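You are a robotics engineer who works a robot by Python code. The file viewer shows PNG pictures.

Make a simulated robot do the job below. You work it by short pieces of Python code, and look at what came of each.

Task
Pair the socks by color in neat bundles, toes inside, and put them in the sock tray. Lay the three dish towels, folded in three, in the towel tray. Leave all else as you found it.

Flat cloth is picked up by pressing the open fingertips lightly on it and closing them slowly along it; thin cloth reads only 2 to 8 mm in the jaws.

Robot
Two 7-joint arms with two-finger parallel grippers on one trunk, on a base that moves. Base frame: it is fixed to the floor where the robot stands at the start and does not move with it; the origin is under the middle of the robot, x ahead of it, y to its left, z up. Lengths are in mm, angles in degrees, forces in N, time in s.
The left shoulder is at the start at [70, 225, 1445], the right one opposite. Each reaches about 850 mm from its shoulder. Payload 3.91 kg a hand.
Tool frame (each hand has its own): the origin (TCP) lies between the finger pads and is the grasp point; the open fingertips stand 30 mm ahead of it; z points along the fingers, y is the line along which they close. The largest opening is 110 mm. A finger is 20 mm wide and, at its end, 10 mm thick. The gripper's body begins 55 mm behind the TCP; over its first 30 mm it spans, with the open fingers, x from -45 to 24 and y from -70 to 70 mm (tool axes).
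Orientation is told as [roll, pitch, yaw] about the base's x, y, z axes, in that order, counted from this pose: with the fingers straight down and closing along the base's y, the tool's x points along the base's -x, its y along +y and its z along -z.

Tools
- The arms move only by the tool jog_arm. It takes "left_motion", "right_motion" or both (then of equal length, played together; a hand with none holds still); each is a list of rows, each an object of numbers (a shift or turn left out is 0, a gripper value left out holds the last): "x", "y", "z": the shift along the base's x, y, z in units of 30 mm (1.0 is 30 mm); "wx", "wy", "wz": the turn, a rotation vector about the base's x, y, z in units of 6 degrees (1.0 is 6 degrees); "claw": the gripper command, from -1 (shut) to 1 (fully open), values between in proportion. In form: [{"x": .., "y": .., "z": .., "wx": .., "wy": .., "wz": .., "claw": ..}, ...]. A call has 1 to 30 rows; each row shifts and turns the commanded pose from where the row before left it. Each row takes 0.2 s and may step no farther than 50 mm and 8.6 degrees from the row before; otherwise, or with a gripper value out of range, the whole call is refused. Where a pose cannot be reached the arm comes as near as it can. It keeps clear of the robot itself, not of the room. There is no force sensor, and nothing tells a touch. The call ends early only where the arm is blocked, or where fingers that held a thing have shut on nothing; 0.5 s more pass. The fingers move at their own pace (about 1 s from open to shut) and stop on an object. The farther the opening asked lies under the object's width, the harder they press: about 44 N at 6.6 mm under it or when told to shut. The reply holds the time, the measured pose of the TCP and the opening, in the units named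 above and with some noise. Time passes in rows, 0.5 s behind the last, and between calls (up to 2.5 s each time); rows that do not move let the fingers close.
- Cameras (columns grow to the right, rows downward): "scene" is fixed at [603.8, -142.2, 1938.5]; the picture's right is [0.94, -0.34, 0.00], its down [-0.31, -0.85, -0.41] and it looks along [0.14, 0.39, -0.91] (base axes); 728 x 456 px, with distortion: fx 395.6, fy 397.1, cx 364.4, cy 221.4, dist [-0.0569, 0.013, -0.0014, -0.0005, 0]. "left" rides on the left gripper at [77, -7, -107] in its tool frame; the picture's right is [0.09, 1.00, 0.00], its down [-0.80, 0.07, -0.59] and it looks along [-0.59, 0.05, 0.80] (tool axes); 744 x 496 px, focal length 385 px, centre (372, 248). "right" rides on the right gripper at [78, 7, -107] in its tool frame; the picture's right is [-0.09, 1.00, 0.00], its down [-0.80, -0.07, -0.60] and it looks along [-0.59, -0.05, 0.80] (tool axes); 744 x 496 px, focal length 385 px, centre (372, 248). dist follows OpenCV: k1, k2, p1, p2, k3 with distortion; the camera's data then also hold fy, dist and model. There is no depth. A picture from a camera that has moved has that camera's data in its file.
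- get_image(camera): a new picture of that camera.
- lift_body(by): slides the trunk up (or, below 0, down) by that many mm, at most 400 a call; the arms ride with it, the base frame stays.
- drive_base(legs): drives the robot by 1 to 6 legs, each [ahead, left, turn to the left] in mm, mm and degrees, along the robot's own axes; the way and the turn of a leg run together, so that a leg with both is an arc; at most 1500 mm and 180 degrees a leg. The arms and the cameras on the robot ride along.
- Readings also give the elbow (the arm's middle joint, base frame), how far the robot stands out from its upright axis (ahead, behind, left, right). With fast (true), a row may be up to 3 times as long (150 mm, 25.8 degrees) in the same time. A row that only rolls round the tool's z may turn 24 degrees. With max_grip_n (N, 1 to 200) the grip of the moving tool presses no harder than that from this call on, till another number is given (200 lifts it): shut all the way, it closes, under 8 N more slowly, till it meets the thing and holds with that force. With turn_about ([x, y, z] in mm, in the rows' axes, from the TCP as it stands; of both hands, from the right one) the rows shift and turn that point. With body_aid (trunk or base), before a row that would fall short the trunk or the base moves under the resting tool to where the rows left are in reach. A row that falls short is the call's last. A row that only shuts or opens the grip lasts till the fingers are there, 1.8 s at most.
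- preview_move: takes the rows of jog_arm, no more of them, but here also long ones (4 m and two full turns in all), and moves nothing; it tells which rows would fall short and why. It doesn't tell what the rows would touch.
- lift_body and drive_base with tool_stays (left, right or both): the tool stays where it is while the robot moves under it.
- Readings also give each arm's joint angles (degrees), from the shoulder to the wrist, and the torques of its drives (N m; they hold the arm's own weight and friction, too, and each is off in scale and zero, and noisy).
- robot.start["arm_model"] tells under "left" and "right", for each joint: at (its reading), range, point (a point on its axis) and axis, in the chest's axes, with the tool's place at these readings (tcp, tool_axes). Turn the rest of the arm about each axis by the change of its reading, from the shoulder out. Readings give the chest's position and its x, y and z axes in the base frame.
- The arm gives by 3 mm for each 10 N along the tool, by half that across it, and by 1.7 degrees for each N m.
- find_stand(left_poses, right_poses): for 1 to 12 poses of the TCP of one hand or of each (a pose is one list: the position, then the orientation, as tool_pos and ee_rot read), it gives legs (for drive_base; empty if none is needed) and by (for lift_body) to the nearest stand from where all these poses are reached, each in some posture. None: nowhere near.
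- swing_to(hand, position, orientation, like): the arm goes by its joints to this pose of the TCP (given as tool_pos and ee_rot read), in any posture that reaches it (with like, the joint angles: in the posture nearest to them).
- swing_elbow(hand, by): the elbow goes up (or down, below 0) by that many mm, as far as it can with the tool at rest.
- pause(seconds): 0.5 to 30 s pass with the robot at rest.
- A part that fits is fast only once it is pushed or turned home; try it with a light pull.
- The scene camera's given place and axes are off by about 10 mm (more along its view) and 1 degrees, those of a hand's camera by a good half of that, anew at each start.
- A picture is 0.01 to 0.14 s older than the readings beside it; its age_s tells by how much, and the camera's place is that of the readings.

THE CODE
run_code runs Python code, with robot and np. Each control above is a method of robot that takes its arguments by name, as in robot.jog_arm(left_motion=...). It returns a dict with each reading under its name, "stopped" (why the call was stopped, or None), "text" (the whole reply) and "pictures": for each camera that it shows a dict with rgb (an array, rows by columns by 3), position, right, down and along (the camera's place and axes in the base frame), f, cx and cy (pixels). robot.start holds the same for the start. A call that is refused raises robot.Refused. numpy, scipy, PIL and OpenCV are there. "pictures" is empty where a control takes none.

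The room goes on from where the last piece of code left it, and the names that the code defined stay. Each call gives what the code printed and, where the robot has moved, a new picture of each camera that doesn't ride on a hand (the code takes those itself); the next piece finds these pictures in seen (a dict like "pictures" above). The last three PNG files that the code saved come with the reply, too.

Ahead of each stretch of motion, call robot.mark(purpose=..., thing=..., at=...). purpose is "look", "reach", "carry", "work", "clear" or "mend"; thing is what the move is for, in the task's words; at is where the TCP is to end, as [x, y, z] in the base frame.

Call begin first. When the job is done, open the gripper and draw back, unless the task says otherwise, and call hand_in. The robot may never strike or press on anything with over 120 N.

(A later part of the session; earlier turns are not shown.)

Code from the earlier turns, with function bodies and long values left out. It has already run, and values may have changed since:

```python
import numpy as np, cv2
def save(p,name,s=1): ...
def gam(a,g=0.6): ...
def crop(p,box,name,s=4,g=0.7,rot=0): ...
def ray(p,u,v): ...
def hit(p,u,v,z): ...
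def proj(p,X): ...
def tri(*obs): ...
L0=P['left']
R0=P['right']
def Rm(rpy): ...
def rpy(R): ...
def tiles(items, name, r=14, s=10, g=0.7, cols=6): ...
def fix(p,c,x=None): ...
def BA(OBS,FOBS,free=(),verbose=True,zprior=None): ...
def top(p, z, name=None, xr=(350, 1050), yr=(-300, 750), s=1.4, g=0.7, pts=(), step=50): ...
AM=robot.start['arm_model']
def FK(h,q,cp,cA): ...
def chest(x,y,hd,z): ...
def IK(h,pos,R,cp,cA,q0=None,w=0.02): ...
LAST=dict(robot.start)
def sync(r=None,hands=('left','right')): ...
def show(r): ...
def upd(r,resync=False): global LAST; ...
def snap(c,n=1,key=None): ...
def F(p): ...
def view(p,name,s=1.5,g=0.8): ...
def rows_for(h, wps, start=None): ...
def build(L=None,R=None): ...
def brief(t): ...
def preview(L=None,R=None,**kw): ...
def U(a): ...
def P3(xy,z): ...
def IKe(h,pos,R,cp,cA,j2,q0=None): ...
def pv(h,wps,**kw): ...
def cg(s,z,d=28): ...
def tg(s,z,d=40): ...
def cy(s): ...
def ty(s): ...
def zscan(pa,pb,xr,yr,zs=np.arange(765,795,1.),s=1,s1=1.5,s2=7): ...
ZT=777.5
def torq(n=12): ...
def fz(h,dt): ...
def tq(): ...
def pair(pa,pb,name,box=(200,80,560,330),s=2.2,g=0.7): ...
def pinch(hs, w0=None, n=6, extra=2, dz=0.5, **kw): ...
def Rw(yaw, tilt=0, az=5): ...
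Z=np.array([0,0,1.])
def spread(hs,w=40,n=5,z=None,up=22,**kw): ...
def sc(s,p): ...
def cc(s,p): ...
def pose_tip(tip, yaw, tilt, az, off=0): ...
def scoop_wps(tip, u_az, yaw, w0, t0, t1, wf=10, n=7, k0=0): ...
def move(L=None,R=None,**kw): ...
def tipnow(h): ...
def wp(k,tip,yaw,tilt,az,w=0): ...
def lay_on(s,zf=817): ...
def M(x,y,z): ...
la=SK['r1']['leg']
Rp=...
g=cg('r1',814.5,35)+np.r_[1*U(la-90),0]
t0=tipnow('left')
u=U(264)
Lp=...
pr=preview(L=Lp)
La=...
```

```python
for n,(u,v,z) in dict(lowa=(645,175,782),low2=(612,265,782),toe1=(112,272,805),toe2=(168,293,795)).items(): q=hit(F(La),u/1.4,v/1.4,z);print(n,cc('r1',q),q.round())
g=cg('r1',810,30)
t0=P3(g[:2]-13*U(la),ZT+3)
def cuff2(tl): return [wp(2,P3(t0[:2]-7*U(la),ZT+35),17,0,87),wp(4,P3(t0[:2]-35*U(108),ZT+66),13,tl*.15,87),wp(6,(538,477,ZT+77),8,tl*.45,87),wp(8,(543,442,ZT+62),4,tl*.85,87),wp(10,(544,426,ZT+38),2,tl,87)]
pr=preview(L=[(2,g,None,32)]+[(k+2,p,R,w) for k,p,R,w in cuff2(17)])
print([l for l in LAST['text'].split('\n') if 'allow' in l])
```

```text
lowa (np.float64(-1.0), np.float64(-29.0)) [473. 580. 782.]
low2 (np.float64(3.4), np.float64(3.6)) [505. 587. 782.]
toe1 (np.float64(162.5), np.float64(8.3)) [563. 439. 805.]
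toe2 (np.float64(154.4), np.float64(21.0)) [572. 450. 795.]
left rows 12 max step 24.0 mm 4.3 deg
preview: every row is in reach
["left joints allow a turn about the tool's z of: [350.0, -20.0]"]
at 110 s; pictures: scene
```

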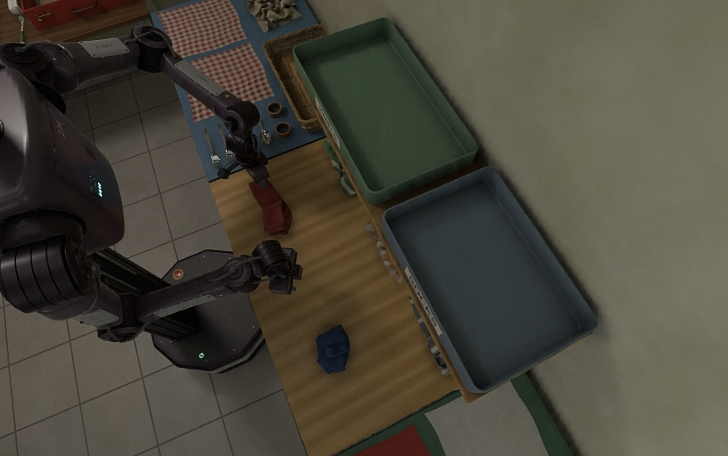

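```python
robot.mark(purpose='reach',thing='cuff of the lower red sock',at=list(g))
move(L=[(2,g+10*Z,None,32),(4,g,None,32)])
pinch({'left':-13*U(la)},n=5)
if LAST['stopped']: sync(hands=['left'])
view(snap('left',2),'b.png',1.0)
if 1.5<LAST['left_width']<9:
    robot.mark(purpose='work',thing='fold the cuff of the red socks over the toes',at=[544,417,845])
    Lp=cuff2(17);pr=preview(L=Lp)
    if 'every row' in pr['text']:
        move(L=Lp);La=snap('left',2);view(La,'a.png',1.4)
```

```text
left rows 4 max step 12.0 mm 0.0 deg
t 110.8 stopped None base [110.6, 393.7, 5.1] chest [110.5, 394.7, 1342.7]
  left [510.2, 559.8, 812.4] [-0.1, 0.1, 19.4] w 32.2 err [-0.1 -0.8  2.4] q [54.4, 31.5, -91.4, 83.3, -64.5, -27.0, 150.3] elb [360.0, 783.0, 1188.0]
  right [526.8, 194.1, 882.5] [2.3, -4.5, -25.1] w 36.8 err [-0.6 -0.9  0.1] q [-12.8, -1.8, 5.0, 110.4, -11.1, -92.3, 35.9] elb [149.0, 180.0, 1046.0]
t 112.7 stopped None base [110.6, 393.7, 5.1] chest [110.8, 395.0, 1342.6]
  left [515.3, 548.1, 812.4] [0.3, 0.1, 19.4] w 4.9 err [ 0.6 -0.2  1.9] q [54.6, 28.8, -91.1, 81.3, -65.8, -27.4, 151.2] elb [366.0, 771.0, 1185.0]
  right [527.2, 194.3, 882.4] [2.3, -4.5, -25.1] w 36.8 err [-0.2 -0.7  0. ] q [-12.8, -1.8, 5.0, 110.4, -11.1, -92.4, 35.9] elb [150.0, 180.0, 1046.0]
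left rows 10 max step 22.2 mm 4.3 deg
preview: every row is in reach
left rows 10 max step 22.2 mm 4.3 deg
t 115.2 stopped None base [110.6, 393.7, 5.1] chest [111.8, 393.4, 1342.3]
  left [544.1, 415.2, 844.8] [17.0, -1.2, 1.8] w 4.6 err [ 0.6 -2.   0.6] q [68.9, -12.1, -113.4, 52.6, -78.1, -13.8, 157.1] elb [430.0, 568.0, 1231.0]
  right [527.4, 193.3, 882.1] [2.3, -4.4, -25.1] w 36.8 err [ 0.  -1.7 -0.3] q [-12.9, -1.8, 5.0, 110.5, -11.1, -92.4, 36.0] elb [149.0, 180.0, 1046.0]
at 115 s; pictures: scene, b.png, a.png
```

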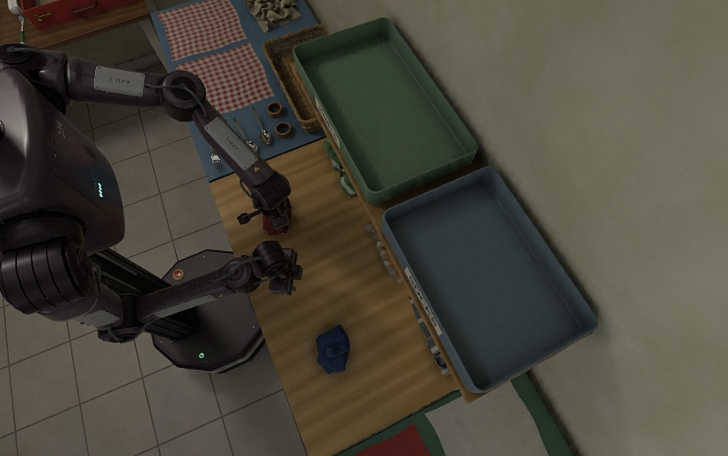

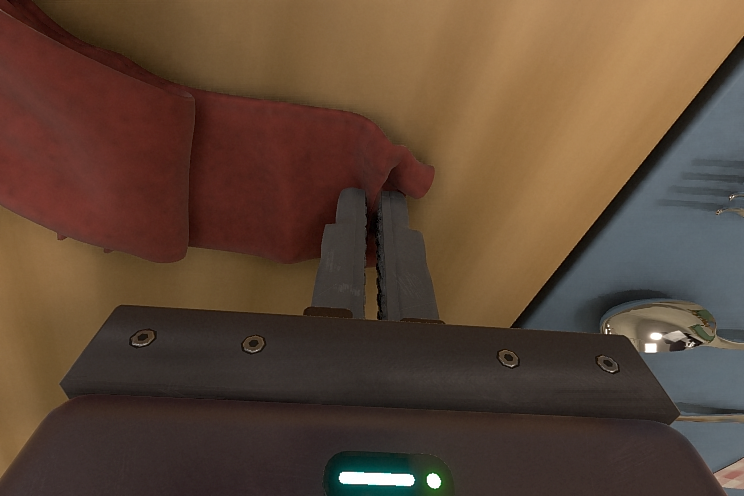

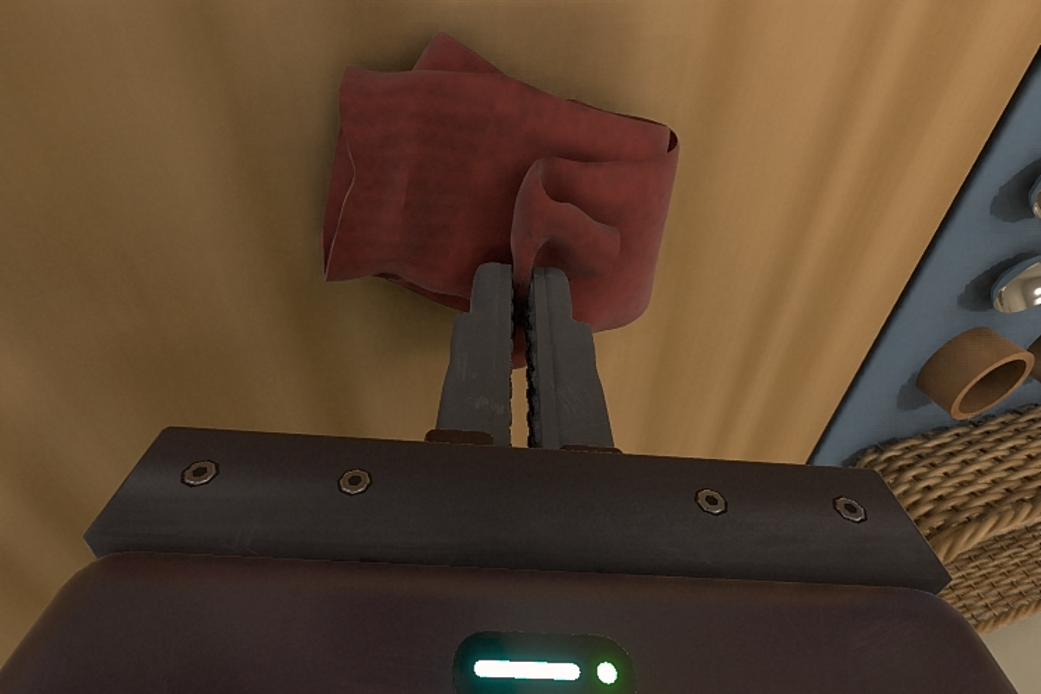

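```python
t0=tipnow('left');u=U(269)
robot.mark(purpose='clear',thing='red sock bundle',at=[535,420,880])
Lp=[wp(2,P3(t0[:2]+3*u,ZT+35),2,9,87,22),wp(5,P3(t0[:2]+42*u,ZT+30),2,-2,87,26),wp(7,P3(t0[:2]+44*u,ZT+66),-4,0,87,40),wp(12,(537,408,ZT+85),-42,0,85,85),wp(19,(535,420,ZT+75),-90,0,85,110)]
pr=preview(L=Lp)
if 'every row' in pr['text']:
    move(L=Lp)
    La=snap('left',2);view(La,'a.png',1.4);S=snap('scene',3);top(F(S),800,'b.png',xr=(420,630),yr=(320,630),s=3.5,step=20)
```

```text
left rows 19 max step 19.8 mm 8.7 deg
preview: every row is in reach
left rows 19 max step 19.8 mm 8.7 deg
Traceback (most recent call last):
  File "code51", line 7, in <module>
    move(L=Lp)
    ~~~~^^^^^^
  File "code26", line 4, in move
    r=robot.jog_arm(**{h+'_motion':out[h] for h in out},**kw)
Refused: row 11 steps farther than a row can; nothing moved
at 115 s; pictures: scene
```

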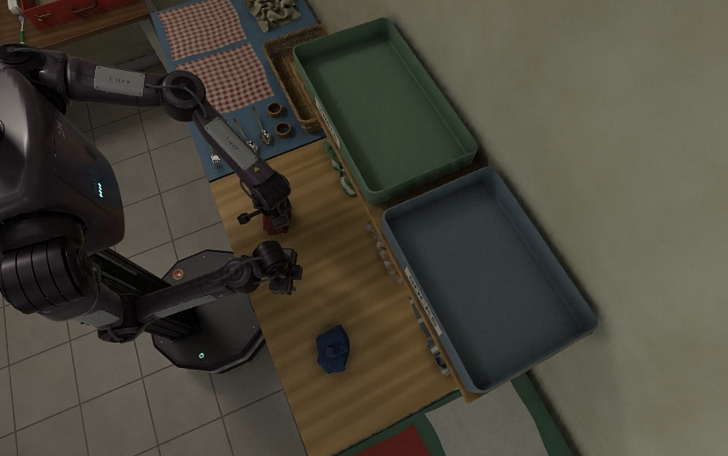

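```python
Lp=[wp(2,P3(t0[:2]+3*u,ZT+35),2,9,87,22),wp(5,P3(t0[:2]+42*u,ZT+30),2,-2,87,26),wp(7,P3(t0[:2]+44*u,ZT+66),-4,0,87,40),wp(13,(537,408,ZT+85),-45,0,85,85),wp(20,(535,420,ZT+75),-90,0,85,110)]
move(L=Lp)
La=snap('left',2);view(La,'a.png',1.4);S=snap('scene',3);top(F(S),800,'b.png',xr=(420,630),yr=(320,630),s=3.5,step=20)
```

```text
left rows 20 max step 19.6 mm 7.7 deg
t 119.9 stopped None base [110.6, 393.7, 5.1] chest [111.8, 394.1, 1341.2]
  left [535.2, 418.6, 883.0] [0.2, 0.1, -90.1] w 109.9 err [ 0.2 -1.4  0.5] q [85.4, 1.9, -123.0, 81.9, -56.6, -0.5, 76.0] elb [455.0, 645.0, 1307.0]
  right [527.5, 193.6, 882.2] [2.3, -4.4, -25.1] w 36.8 err [ 0.1 -1.4 -0.2] q [-12.9, -1.9, 5.1, 110.7, -11.1, -92.6, 35.9] elb [149.0, 181.0, 1045.0]
at 120 s; pictures: scene, a.png, b.png
```

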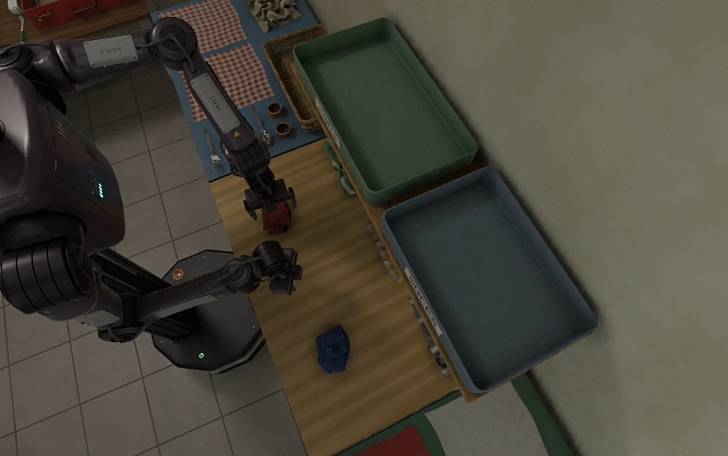

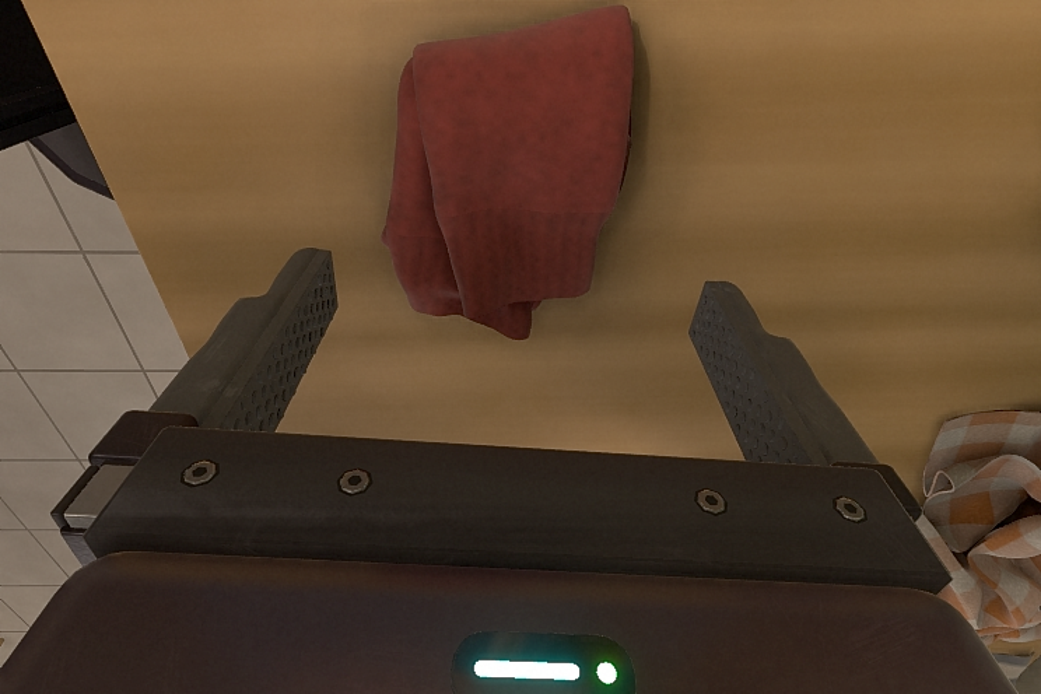

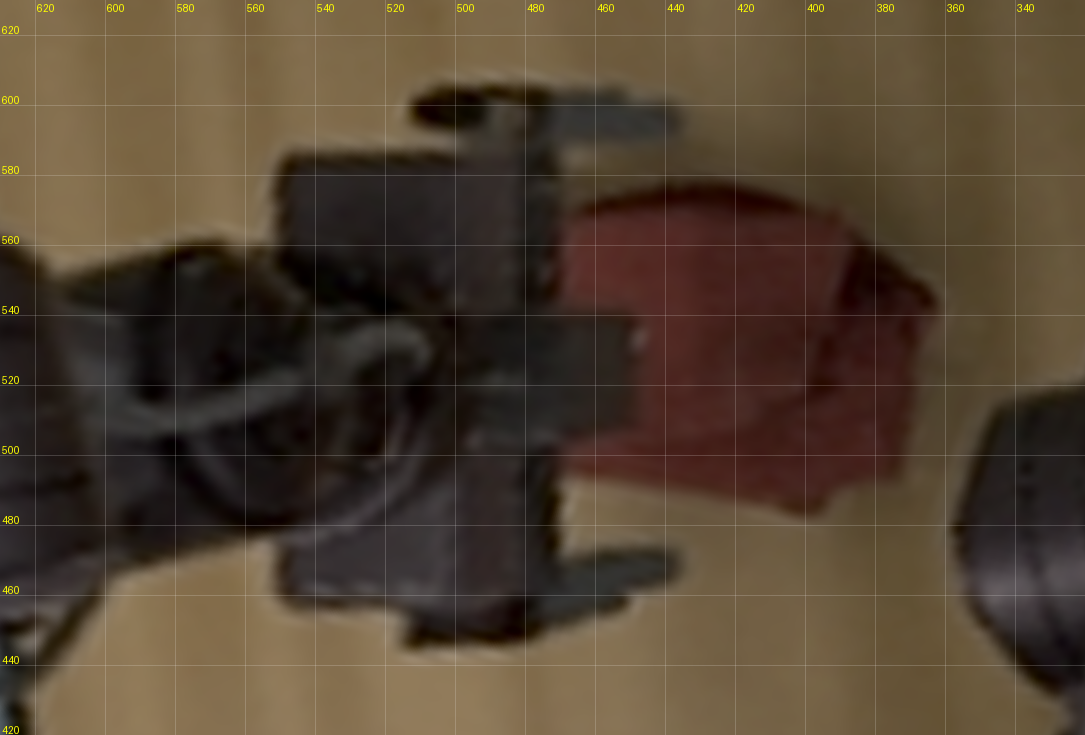

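```python
QU={'left':[85,2,-123,82,-56,0,76],'right':[85,2,-123,82,56,0,-76]};QD={'left':[20,0,0,70,0,-90,0],'right':[20,0,0,70,0,-90,0]}
print(AM['right']['axis'],AM['left']['axis'])
def tst(h,pos,R,stand,q0):
    cp,cA=chest(*stand);q,e,er=IK(h,np.array(pos,float),R,cp,cA,q0);pts=FK(h,q,cp,cA)[2]
    return f'{h} {pos} q={q.round()} e={e:.0f},{er:.0f} elb={pts[3].round()} w={pts[5].round()}'
for bx in(120,200,260):
  print('base',bx)
  for nm,Q in(('up',QU),('down',QD)):
    for pos,tl in(((680,130,1000),0),((680,130,1300),0),((680,130,1300),30),((880,130,1300),0),((880,130,1300),30),((880,130,1200),0),((880,130,1200),20)):
        print(nm,tl,tst('left',pos,Rw(-85,tl),(bx,-40,5,1443),Q['left']))
```

```text
[[0.0, -1.0, -0.0007], [-0.9968, -0.0001, 0.0804], [-0.0803, -0.0482, -0.9956], [0.5011, -0.8654, 0.0015], [0.2136, 0.1221, -0.9693], [0.494, -0.8695, -0.0006], [0.0037, 0.0028, -1.0]] [[0.0, -1.0, -0.0007], [0.9916, 0.0001, -0.1292], [0.1291, 0.0341, 0.991], [0.277, -0.9609, -0.003], [-0.0687, -0.0229, 0.9974], [0.3219, -0.9468, 0.0004], [-0.0032, -0.0006, 1.0]]
base 120
up 0 left (680, 130, 1000) q=[  88.    8. -131.   58.  -52.   19.   56.] e=0,0 elb=[ 461.  244. 1419.] w=[ 680.  130. 1190.]
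up 0 left (680, 130, 1300) q=[ 119.   15. -119.   69.  -81.   33.   50.] e=0,0 elb=[ 423.  271. 1579.] w=[ 680.  130. 1490.]
up 30 left (680, 130, 1300) q=[ 121.   31. -113.  102.  -67.   -4.   69.] e=0,0 elb=[ 385.  349. 1575.] w=[ 585.  122. 1465.]
up 0 left (880, 130, 1300) q=[ 105.   -7. -144.   20.  -56.   53.   47.] e=33,18 elb=[ 460.  164. 1504.] w=[ 792.  148. 1476.]
up 30 left (880, 130, 1300) q=[ 109.   -4. -142.   34.  -47.   32.   56.] e=0,0 elb=[ 455.  178. 1529.] w=[ 785.  122. 1465.]
up 0 left (880, 130, 1200) q=[  95.   -8. -144.   17.  -51.   48.   49.] e=33,16 elb=[ 466.  161. 1452.] w=[ 797.  147. 1383.]
up 20 left (880, 130, 1200) q=[  93.  -10. -144.   14.  -48.   39.   50.] e=8,3 elb=[ 465.  150. 1442.] w=[ 798.  129. 1375.]
down 0 left (680, 130, 1000) q=[ 30.  -4.  -4.  62. -38. -93. -46.] e=0,0 elb=[ 336.  180. 1195.] w=[ 680.  130. 1190.]
down 0 left (680, 130, 1300) q=[  36.   -7.   -9.   97.   -0. -112.  -78.] e=37,21 elb=[ 362.  167. 1216.] w=[ 635.  135. 1449.]
down 30 left (680, 130, 1300) q=[  32.   -9.   -7.  107.  -23. -112.  -61.] e=0,0 elb=[ 346.  156. 1204.] w=[ 585.  122. 1465.]
down 0 left (880, 130, 1300) q=[ 90. -10.   0.   7.  -0. -88. -80.] e=25,9 elb=[ 466.  164. 1463.] w=[ 824.  135. 1486.]
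down 30 left (880, 130, 1300) q=[ 70.  -4. -11.  43. -28. -81. -51.] e=0,0 elb=[ 455.  190. 1358.] w=[ 785.  122. 1465.]
down 0 left (880, 130, 1200) q=[ 81. -10.  -1.   7.  -0. -79. -80.] e=26,9 elb=[ 465.  164. 1419.] w=[ 824.  135. 1390.]
down 20 left (880, 130, 1200) q=[ 74.  -7. -11.  20. -15. -73. -63.] e=0,0 elb=[ 460.  174. 1379.] w=[ 815.  124. 1379.]
base 200
up 0 left (680, 130, 1000) q=[  91.   20. -128.   82.  -52.    6.   64.] e=0,0 elb=[ 526.  301. 1436.] w=[ 680.  130. 1190.]
up 0 left (680, 130, 1300) q=[ 123.   28. -113.   95.  -81.   28.   64.] e=0,0 elb=[ 470.  331. 1586.] w=[ 680.  130. 1490.]
up 30 left (680, 130, 1300) q=[ 123.   39. -109.  120.  -74.   -6.   80.] e=0,0 elb=[ 440.  379. 1574.] w=[ 585.  122. 1465.]
up 0 left (880, 130, 1300) q=[ 109.   -8. -144.   27.  -71.   57.   38.] e=11,6 elb=[ 535.  161. 1526.] w=[ 849.  136. 1486.]
up 30 left (880, 130, 1300) q=[ 116.   15. -121.   68.  -58.    8.   57.] e=0,0 elb=[ 508.  273. 1566.] w=[ 785.  122. 1465.]
up 0 left (880, 130, 1200) q=[  98.   -9. -144.   22.  -65.   52.   42.] e=8,4 elb=[ 545.  158. 1469.] w=[ 858.  135. 1389.]
up 20 left (880, 130, 1200) q=[ 106.    8. -127.   56.  -55.   17.   55.] e=0,0 elb=[ 534.  241. 1516.] w=[ 815.  124. 1379.]
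down 0 left (680, 130, 1000) q=[  13.   -7.   -1.   85.  -39. -100.  -49.] e=0,0 elb=[ 336.  161. 1158.] w=[ 680.  130. 1190.]
down 0 left (680, 130, 1300) q=[  19.   -4.  -12.  121.   -0. -112.  -77.] e=42,28 elb=[ 363.  173. 1167.] w=[ 608.  140. 1429.]
down 30 left (680, 130, 1300) q=[  20.    3.  -18.  127.   -0. -112.  -72.] e=7,5 elb=[ 367.  210. 1169.] w=[ 575.  126. 1450.]
down 0 left (880, 130, 1300) q=[  75.  -10.    7.   34.  -25. -111.  -58.] e=0,0 elb=[ 541.  165. 1389.] w=[ 880.  130. 1490.]
down 30 left (880, 130, 1300) q=[ 52.  -7.  -4.  74. -36. -98. -48.] e=0,0 elb=[ 496.  175. 1276.] w=[ 785.  122. 1465.]
down 0 left (880, 130, 1200) q=[  67.   -8.    2.   33.  -26. -101.  -57.] e=0,0 elb=[ 531.  171. 1346.] w=[ 880.  130. 1390.]
down 20 left (880, 130, 1200) q=[ 50.  -5.  -5.  62. -36. -93. -47.] e=0,0 elb=[ 490.  182. 1266.] w=[ 815.  124. 1379.]
base 260
up 0 left (680, 130, 1000) q=[  92.   26. -129.   96.  -52.   -2.   70.] e=0,0 elb=[ 573.  328. 1441.] w=[ 680.  130. 1190.]
up 0 left (680, 130, 1300) q=[ 125.   35. -110.  110.  -81.   27.   73.] e=0,0 elb=[ 506.  363. 1587.] w=[ 680.  130. 1490.]
up 30 left (680, 130, 1300) q=[ 125.   42. -106.  133.  -78.   -5.   89.] e=0,0 elb=[ 484.  393. 1575.] w=[ 585.  122. 1465.]
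up 0 left (880, 130, 1300) q=[ 120.   -2. -144.   51.  -65.   57.   51.] e=0,0 elb=[ 574.  192. 1581.] w=[ 880.  130. 1490.]
up 30 left (880, 130, 1300) q=[ 119.   24. -117.   86.  -63.    1.   63.] e=0,0 elb=[ 546.  316. 1573.] w=[ 785.  122. 1465.]
up 0 left (880, 130, 1200) q=[ 108.    2. -135.   51.  -65.   42.   51.] e=0,0 elb=[ 596.  212. 1524.] w=[ 880.  130. 1390.]
up 20 left (880, 130, 1200) q=[ 109.   19. -122.   77.  -59.    6.   60.] e=0,0 elb=[ 575.  293. 1531.] w=[ 815.  124. 1379.]
down 0 left (680, 130, 1000) q=[   1.   -7.   -2.   98.  -37. -102.  -51.] e=0,0 elb=[ 335.  153. 1146.] w=[ 680.  130. 1190.]
down 0 left (680, 130, 1300) q=[   6.   -2.  -14.  136.   -0. -112.  -76.] e=45,30 elb=[ 360.  181. 1148.] w=[ 594.  144. 1420.]
down 30 left (680, 130, 1300) q=[  10.    7.  -19.  140.   -0. -112.  -70.] e=11,7 elb=[ 375.  226. 1153.] w=[ 569.  130. 1442.]
down 0 left (880, 130, 1300) q=[  54.   -9.   -6.   69.   -0. -112.  -79.] e=33,12 elb=[ 561.  163. 1285.] w=[ 870.  131. 1468.]
down 30 left (880, 130, 1300) q=[  42.  -10.   -2.   91.  -34. -106.  -53.] e=0,0 elb=[ 522.  157. 1236.] w=[ 785.  122. 1465.]
down 0 left (880, 130, 1200) q=[  48.   -8.   -7.   66.   -0. -112.  -79.] e=6,2 elb=[ 543.  165. 1259.] w=[ 879.  130. 1386.]
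down 20 left (880, 130, 1200) q=[  37.   -8.   -2.   82.  -36. -102.  -50.] e=0,0 elb=[ 507.  163. 1220.] w=[ 815.  124. 1379.]
at 120 s; pictures: none, as the robot has not moved
```

```python
sync()
g=np.array([533,424,ZT+31.5])
robot.mark(purpose='reach',thing='red sock bundle',at=list(g))
move(L=[(3,g+22*Z,Rw(-90),110),(5,g,None,110),(11,g,None,42),(12,g,None,42)])
La=snap('left',2);view(La,'a.png',1.4)
```

```text
left rows 12 max step 20.5 mm 0.1 deg
t 123.9 stopped None base [110.6, 393.7, 5.1] chest [111.4, 394.0, 1342.7]
  left [532.9, 423.3, 809.8] [-0.1, 0.0, -90.1] w 41.5 err [-0.1 -0.7  0.8] q [73.8, 0.0, -123.9, 69.4, -53.0, -4.3, 67.7] elb [442.0, 634.0, 1248.1]
  right [527.4, 193.6, 882.2] [2.3, -4.4, -25.1] w 36.8 err [-0.1  0.   0. ] q [-12.9, -1.8, 5.0, 110.4, -11.1, -92.3, 35.9] elb [149.0, 180.0, 1046.0]
at 124 s; pictures: scene, a.png
```

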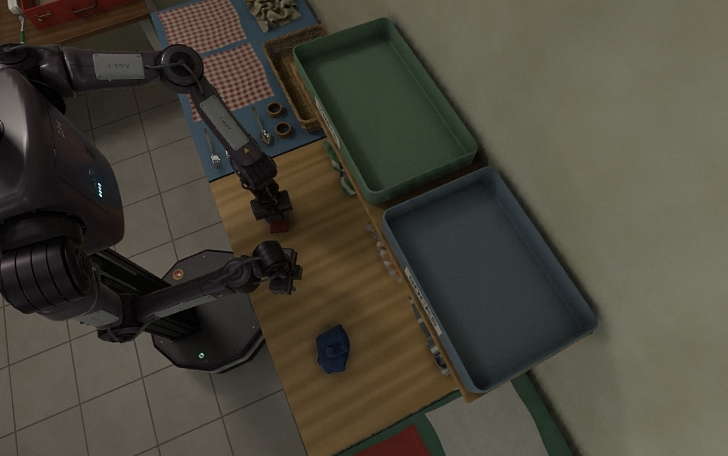

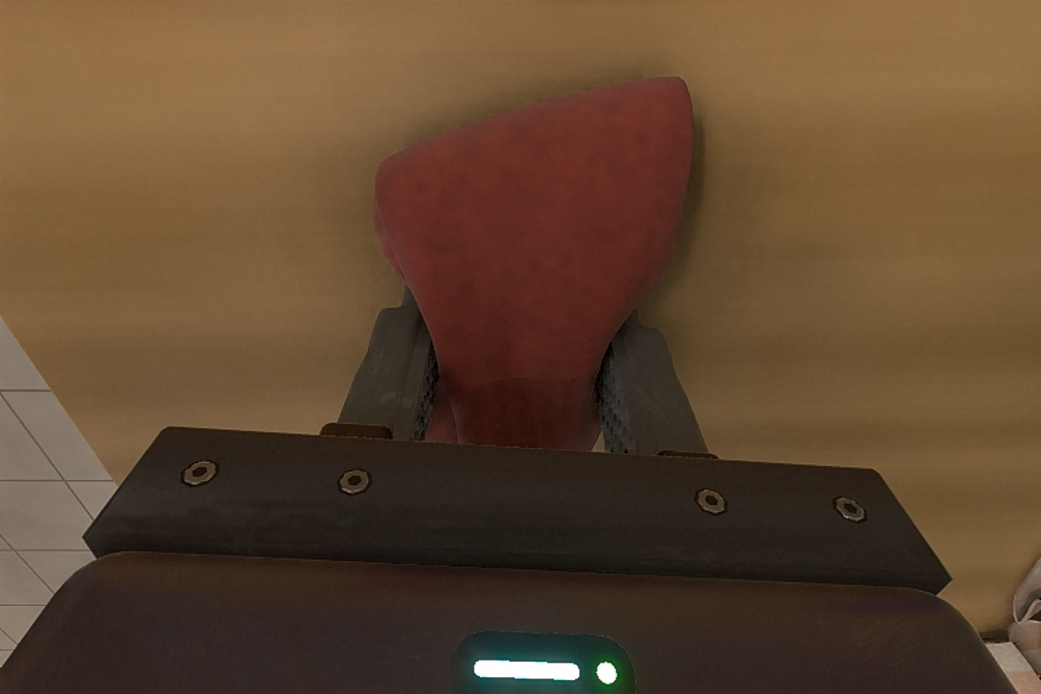

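```python
robot.mark(purpose='carry',thing='red sock bundle',at=[880,110,1195])
move(L=[(1,g,None,35),(2,g,None,35),(7,g+75*Z,None,35)])
La=snap('left',2);view(La,'a.png',1.2);view(snap('right',2),'b.png',1.2);S=snap('scene',3);crop(S,(220,150,340,290),'c.png',6)
```

```text
left rows 7 max step 20.6 mm 0.0 deg
t 126.7 stopped None base [110.6, 393.7, 5.1] chest [111.9, 394.0, 1342.2]
  left [533.2, 424.1, 883.4] [-0.1, 0.1, -90.1] w 34.8 err [ 0.2  0.1 -0.6] q [82.5, 4.6, -118.8, 81.9, -59.9, -3.5, 73.0] elb [452.0, 658.0, 1294.0]
  right [527.5, 193.6, 882.2] [2.3, -4.4, -25.1] w 36.8 err [0. 0. 0.] q [-12.9, -1.9, 5.0, 110.6, -11.1, -92.4, 35.9] elb [149.0, 180.0, 1046.0]
at 127 s; pictures: scene, a.png, b.png, c.png
```

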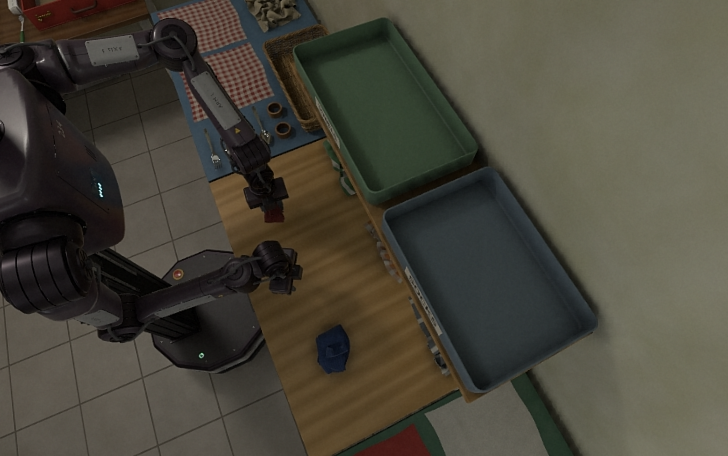

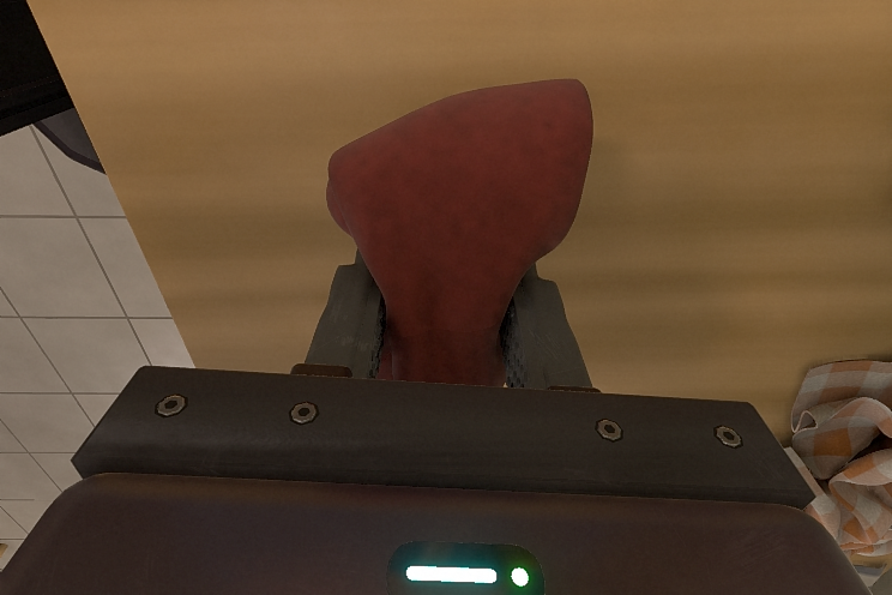

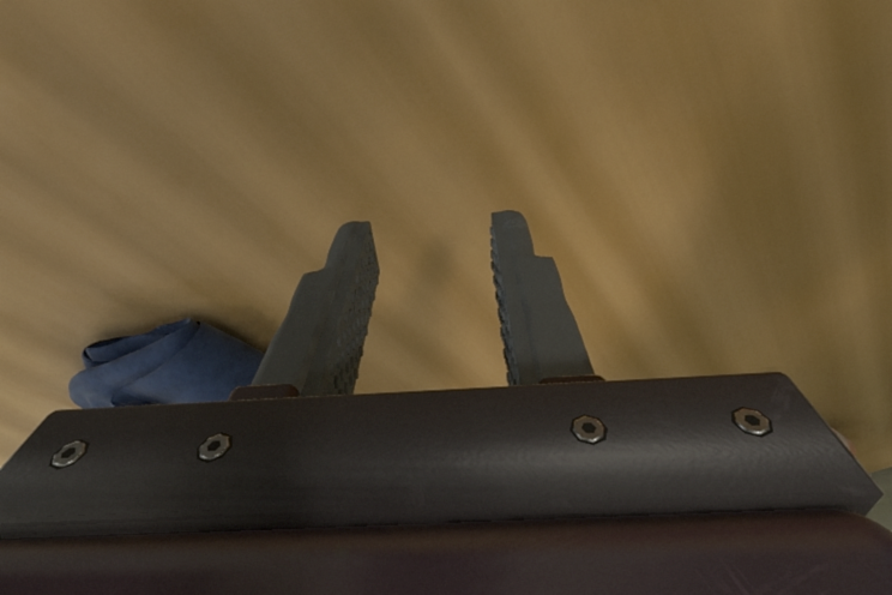

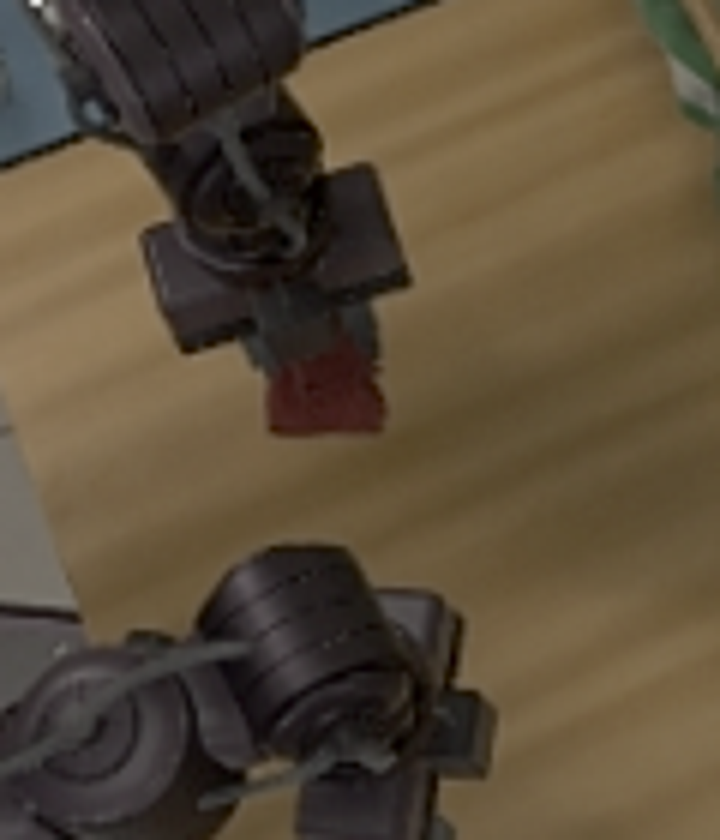

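```python
Lp=[(8,(500,640,1000),Rw(-88,0),35)]
pr=preview(L=Lp)
if 'every row' in pr['text']:
    move(L=Lp)
    r=upd(robot.drive_base(legs=[[69,-401,0]]),True)
    view(snap('left',2,'tw_l5'),'a.png',1.2);view(snap('right',2),'b.png',1.2);S=snap('scene',3);top(F(S),805,'c.png',xr=(480,700),yr=(-130,170),s=4,step=20)
```

```text
left rows 8 max step 38.9 mm 0.3 deg
preview: every row is in reach
left rows 8 max step 38.9 mm 0.3 deg
t 129.5 stopped None base [110.6, 393.7, 5.1] chest [111.3, 395.6, 1341.4]
  left [499.8, 640.5, 999.7] [-0.3, 0.0, -88.1] w 34.8 err [-0.2  0.5 -0.3] q [103.7, 47.7, -122.4, 114.6, -66.2, -0.5, 61.0] elb [348.0, 854.0, 1382.0]
  right [527.4, 194.7, 882.4] [2.2, -4.5, -25.1] w 36.8 err [-0.1  1.1  0.2] q [-12.8, -1.9, 5.1, 110.6, -11.1, -92.6, 35.9] elb [149.0, 180.0, 1045.0]
t 143.5 stopped None base [212.5, 2.2, 5.1] chest [217.4, 0.0, 1341.4]
  left [605.8, 245.7, 1000.0] [-0.3, 0.1, -88.0] w 34.8 err [0. 0. 0.] q [103.7, 47.7, -122.3, 114.6, -66.3, -0.5, 60.9] elb [453.0, 460.0, 1382.0]
  right [633.4, -200.1, 881.9] [2.3, -4.4, -25.1] w 36.8 err [0. 0. 0.] q [-12.8, -1.9, 5.1, 110.6, -11.1, -92.6, 35.9] elb [255.0, -213.0, 1045.0]
at 144 s; pictures: scene, a.png, b.png, c.png
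```

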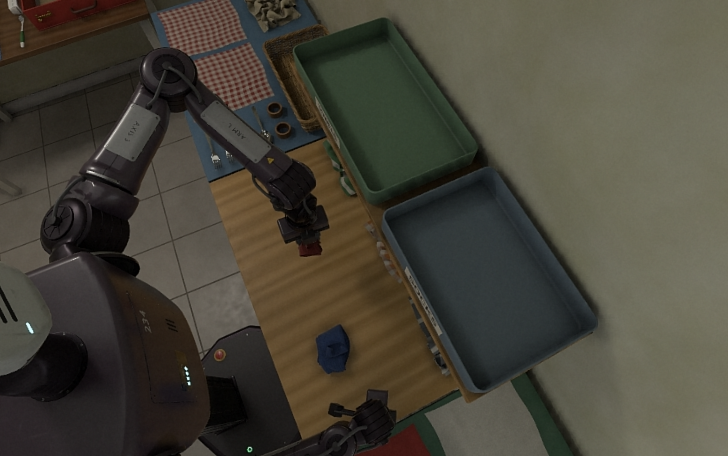

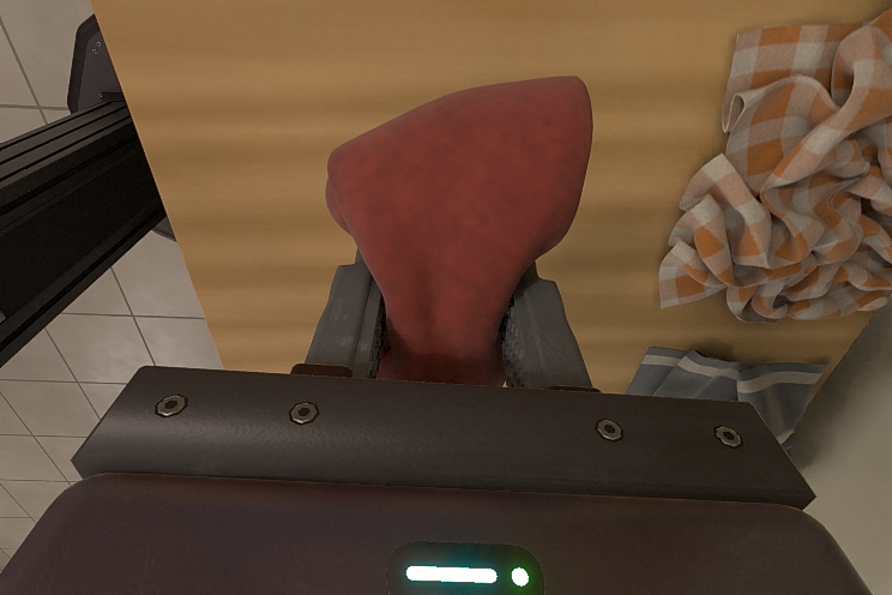

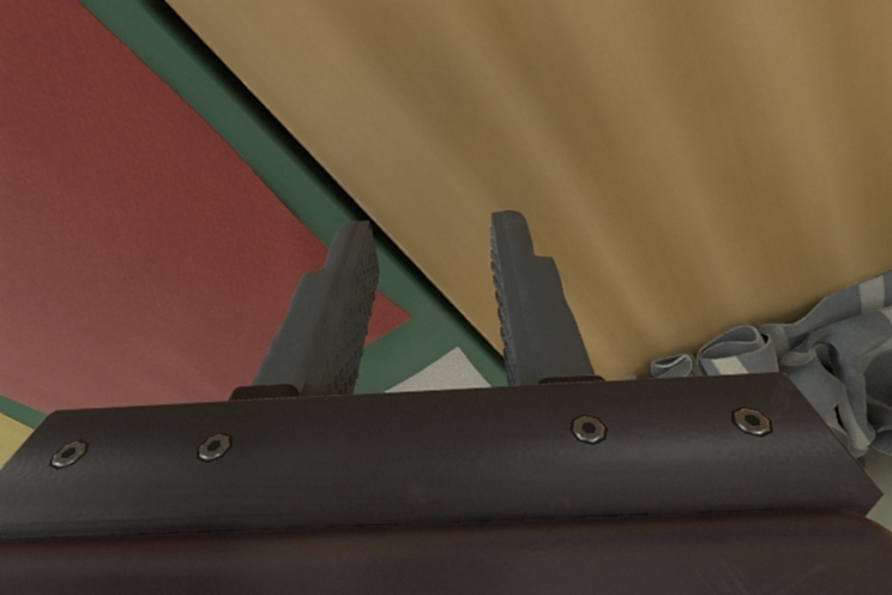

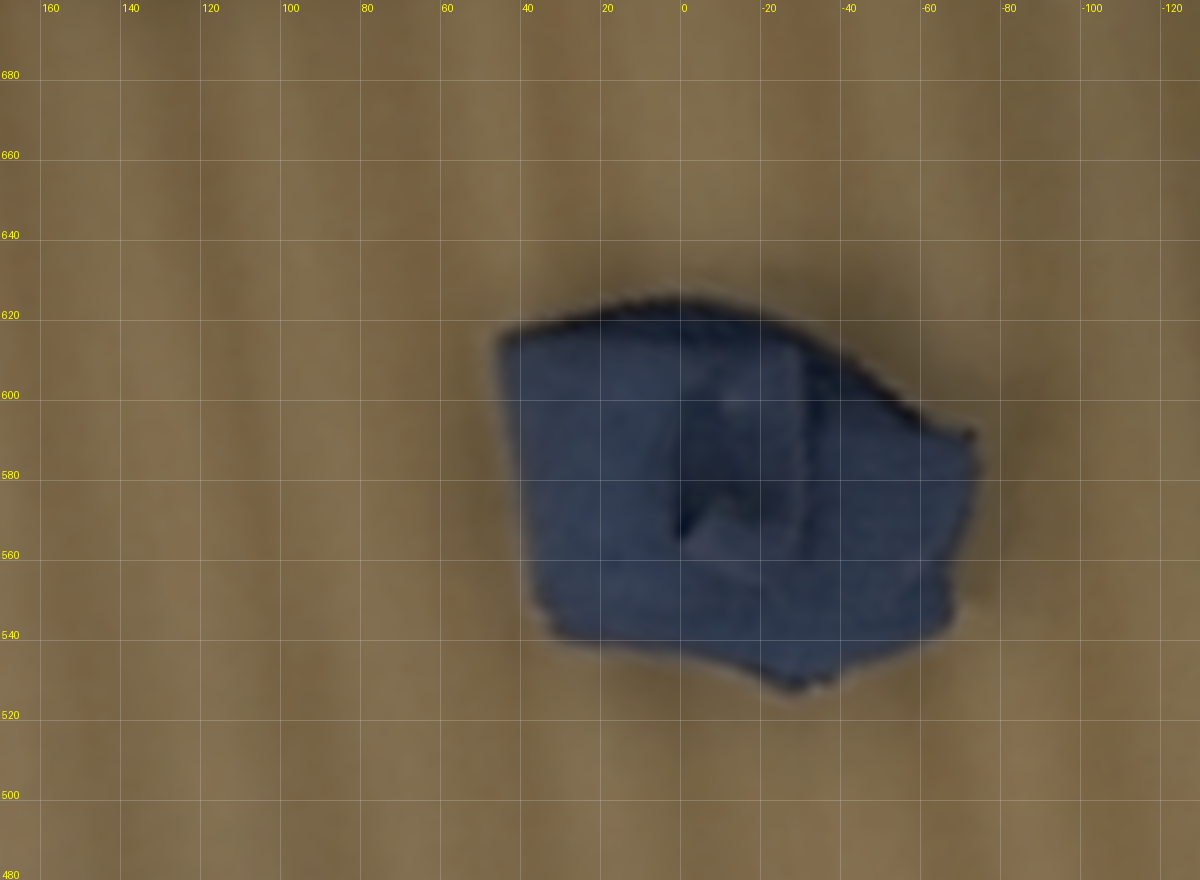

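```python
print('legs',hit(F(R0),470/1.5,75/1.5,0).round(),hit(F(R0),425/1.5,85/1.5,0).round(),hit(F(L0),718/1.5,30/1.5,0).round(),hit(F(L0),215/1.5,35/1.5,0).round())
print('base outline',[hit(F(S),u,v,250).round()[:2] for u,v in((259,326),(229,335),(298,428))])
robot.mark(purpose='reach',thing='blue sock bundle',at=[583,15,870])
Rp=[wp(8,(600,-85,ZT+80),30,10,5,28),wp(16,(583,12,ZT+68),86,0,5,20)]
pr=preview(R=Rp)
if 'every row' in pr['text']:
    move(R=Rp);Ra=snap('right',2);view(Ra,'a.png',1.4)
```

```text
legs [ 461. -212.    0.] [ 471. -294.    0.] [394. 584.   0.] [ 475. -219.    0.]
base outline [array([300., 240.]), array([173., 245.]), array([ 346., -183.])]
right rows 16 max step 17.9 mm 8.4 deg
preview: every row is in reach
right rows 16 max step 17.9 mm 8.4 deg
t 148.6 stopped None base [212.4, 2.4, 5.1] chest [216.7, 3.0, 1341.8]
  left [605.1, 248.2, 999.7] [-0.3, 0.0, -88.0] w 34.8 err [-0.7  2.5 -0.3] q [103.6, 47.7, -122.4, 114.6, -66.2, -0.5, 60.9] elb [453.0, 460.0, 1382.0]
  right [582.2, 11.9, 876.0] [0.3, 0.1, 86.0] w 20.6 err [-0.8 -0.1  0.5] q [-4.5, -2.4, -25.2, 100.0, -29.7, -98.1, -26.3] elb [295.0, -196.0, 1042.0]
at 149 s; pictures: scene, a.png
```

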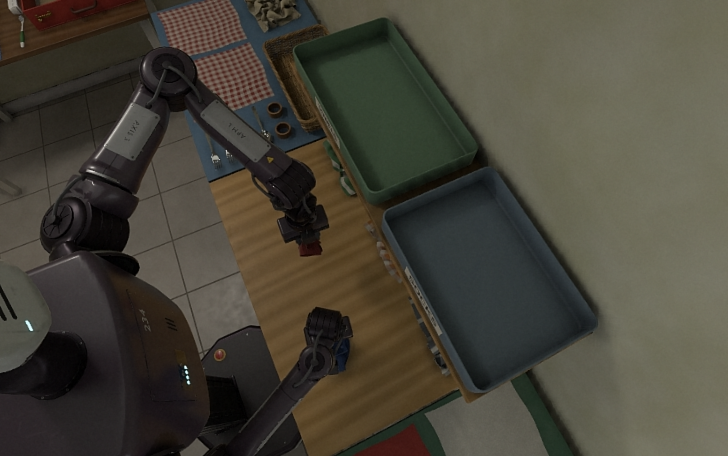

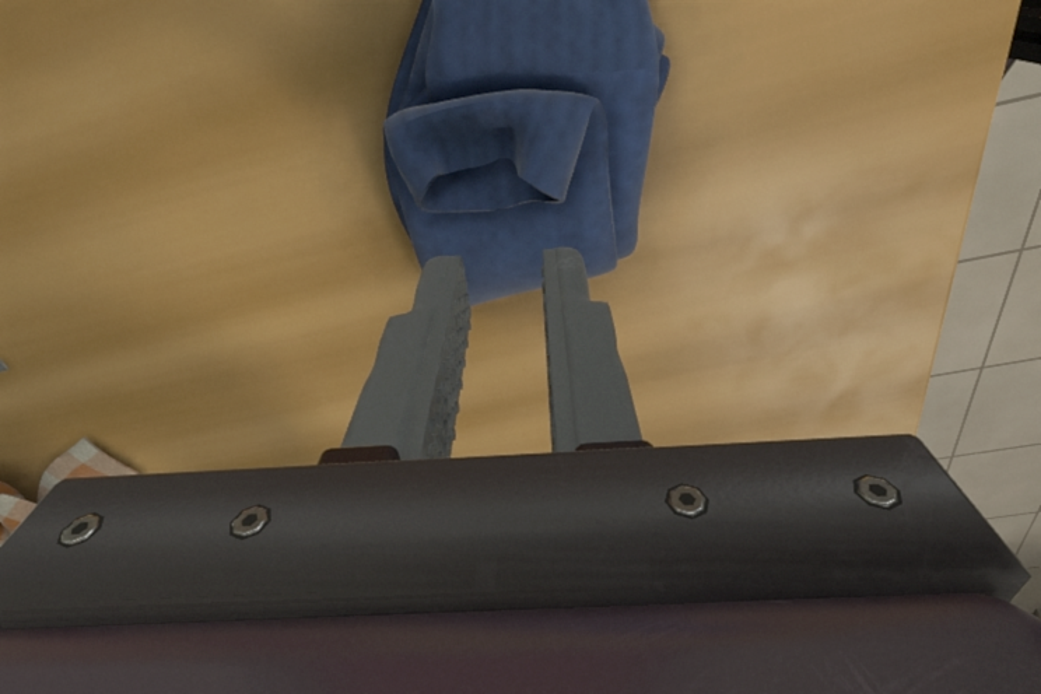

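```python
print(tri((F(Ra),560/1.4,203/1.4),(F(S),*proj(F(S),(565,0,805)))))
robot.mark(purpose='work',thing='smooth the cuff of the blue sock bundle',at=[581,-62,838])
Rp=[wp(3,(583,16,ZT+35),86,0,5,12),wp(5,(582,-12,ZT+32),86,0,5,12),wp(8,(581,-58,ZT+29),86,0,5,12),wp(10,(580,-62,ZT+58),86,0,5,30),wp(15,(577,-20,ZT+66),86,0,5,110)]
pr=preview(R=Rp)
if 'every row' in pr['text']:
    move(R=Rp);Ra=snap('right',2);view(Ra,'a.png',1.4)
```

```text
(array([565.6,  -3.2, 830.7]), [0.4, 0.4])
right rows 15 max step 18.2 mm 0.0 deg
preview: every row is in reach
right rows 15 max step 18.2 mm 0.0 deg
t 151.9 stopped None base [212.4, 2.4, 5.1] chest [216.6, 3.0, 1341.8]
  left [605.1, 248.3, 999.7] [-0.3, 0.0, -88.0] w 34.8 err [-0.7  2.6 -0.3] q [103.6, 47.7, -122.4, 114.6, -66.2, -0.5, 60.9] elb [453.0, 460.0, 1382.0]
  right [575.8, -20.1, 874.4] [0.1, 0.1, 86.1] w 109.9 err [-1.2 -0.1  0.9] q [-8.6, -1.2, -20.6, 104.3, -32.3, -97.7, -28.6] elb [275.0, -206.0, 1043.0]
at 152 s; pictures: scene, a.png
```

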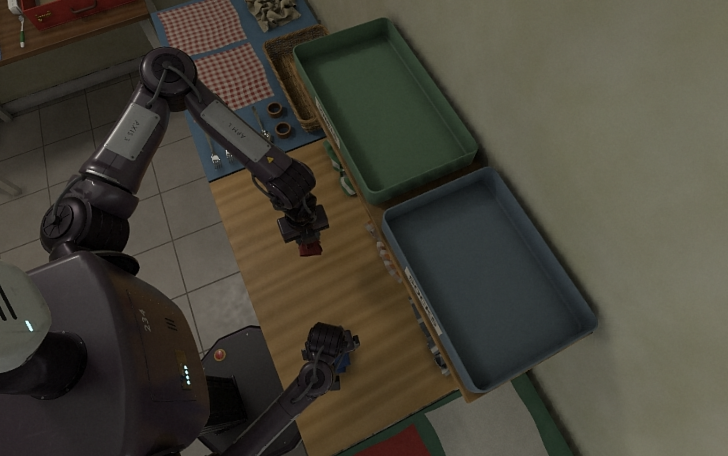

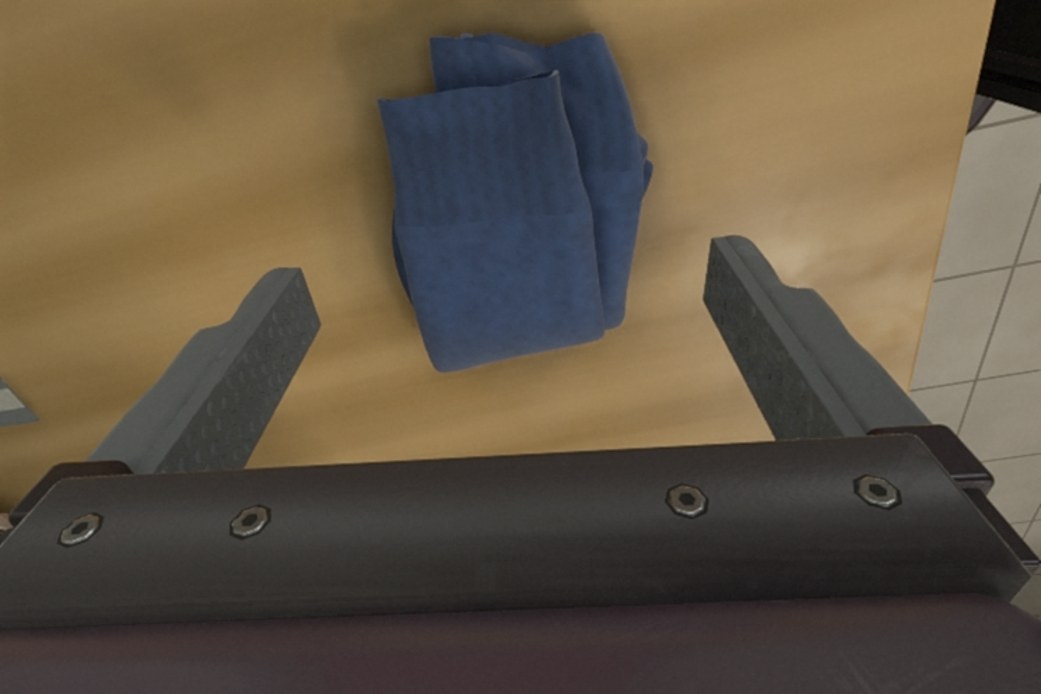

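```python
sync()
print(hit(F(Ra),393/1.4,235/1.4,783).round(),hit(F(Ra),653/1.4,165/1.4,785).round())
g=np.array([578,-15,ZT+31.5])
robot.mark(purpose='reach',thing='blue sock bundle',at=list(g))
move(R=[(3,g+20*Z,Rw(86),110),(5,g,None,110),(11,g,None,35),(13,g,None,35)])
robot.mark(purpose='carry',thing='blue sock bundle',at=[890,-100,1195])
Rp=[(3,g+40*Z,None,35),(7,g+[15,-50,95],Rw(86,12),35)]
pr=preview(R=Rp)
if 'every row' in pr['text']:
    move(R=Rp);Ra=snap('right',2);view(Ra,'a.png',1.2);S=snap('scene',3);crop(S,(270,290,410,430),'c.png',6)
```

```text
[623. -14. 783.] [525. -27. 785.]
right rows 13 max step 17.9 mm 0.1 deg
t 157.4 stopped None base [212.4, 2.4, 5.1] chest [215.9, 2.7, 1341.8]
  left [604.9, 248.2, 999.8] [-0.3, 0.0, -88.0] w 34.8 err [-0.2 -0.1  0.1] q [103.6, 47.7, -122.4, 114.5, -66.2, -0.5, 60.8] elb [453.0, 460.0, 1382.0]
  right [578.0, -14.8, 809.7] [0.1, -0.1, 86.0] w 34.5 err [0.  0.2 0.7] q [-4.4, 4.3, -26.4, 92.6, -29.7, -86.1, -24.4] elb [299.0, -231.0, 1042.0]
right rows 7 max step 22.8 mm 4.0 deg
preview: every row is in reach
right rows 7 max step 22.8 mm 4.0 deg
t 159.3 stopped None base [212.4, 2.4, 5.1] chest [216.4, 2.3, 1341.8]
  left [605.1, 247.9, 999.8] [-0.3, 0.0, -88.0] w 34.8 err [ 0.  -0.4  0.1] q [103.6, 47.8, -122.4, 114.5, -66.2, -0.5, 60.9] elb [453.0, 460.0, 1382.0]
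  right [593.6, -65.3, 903.9] [-12.0, -2.3, 86.2] w 34.5 err [ 0.6 -0.3 -0.1] q [-12.5, 9.5, -19.4, 115.9, -33.3, -89.1, -25.9] elb [261.0, -264.0, 1048.0]
at 159 s; pictures: scene, a.png, c.png
```

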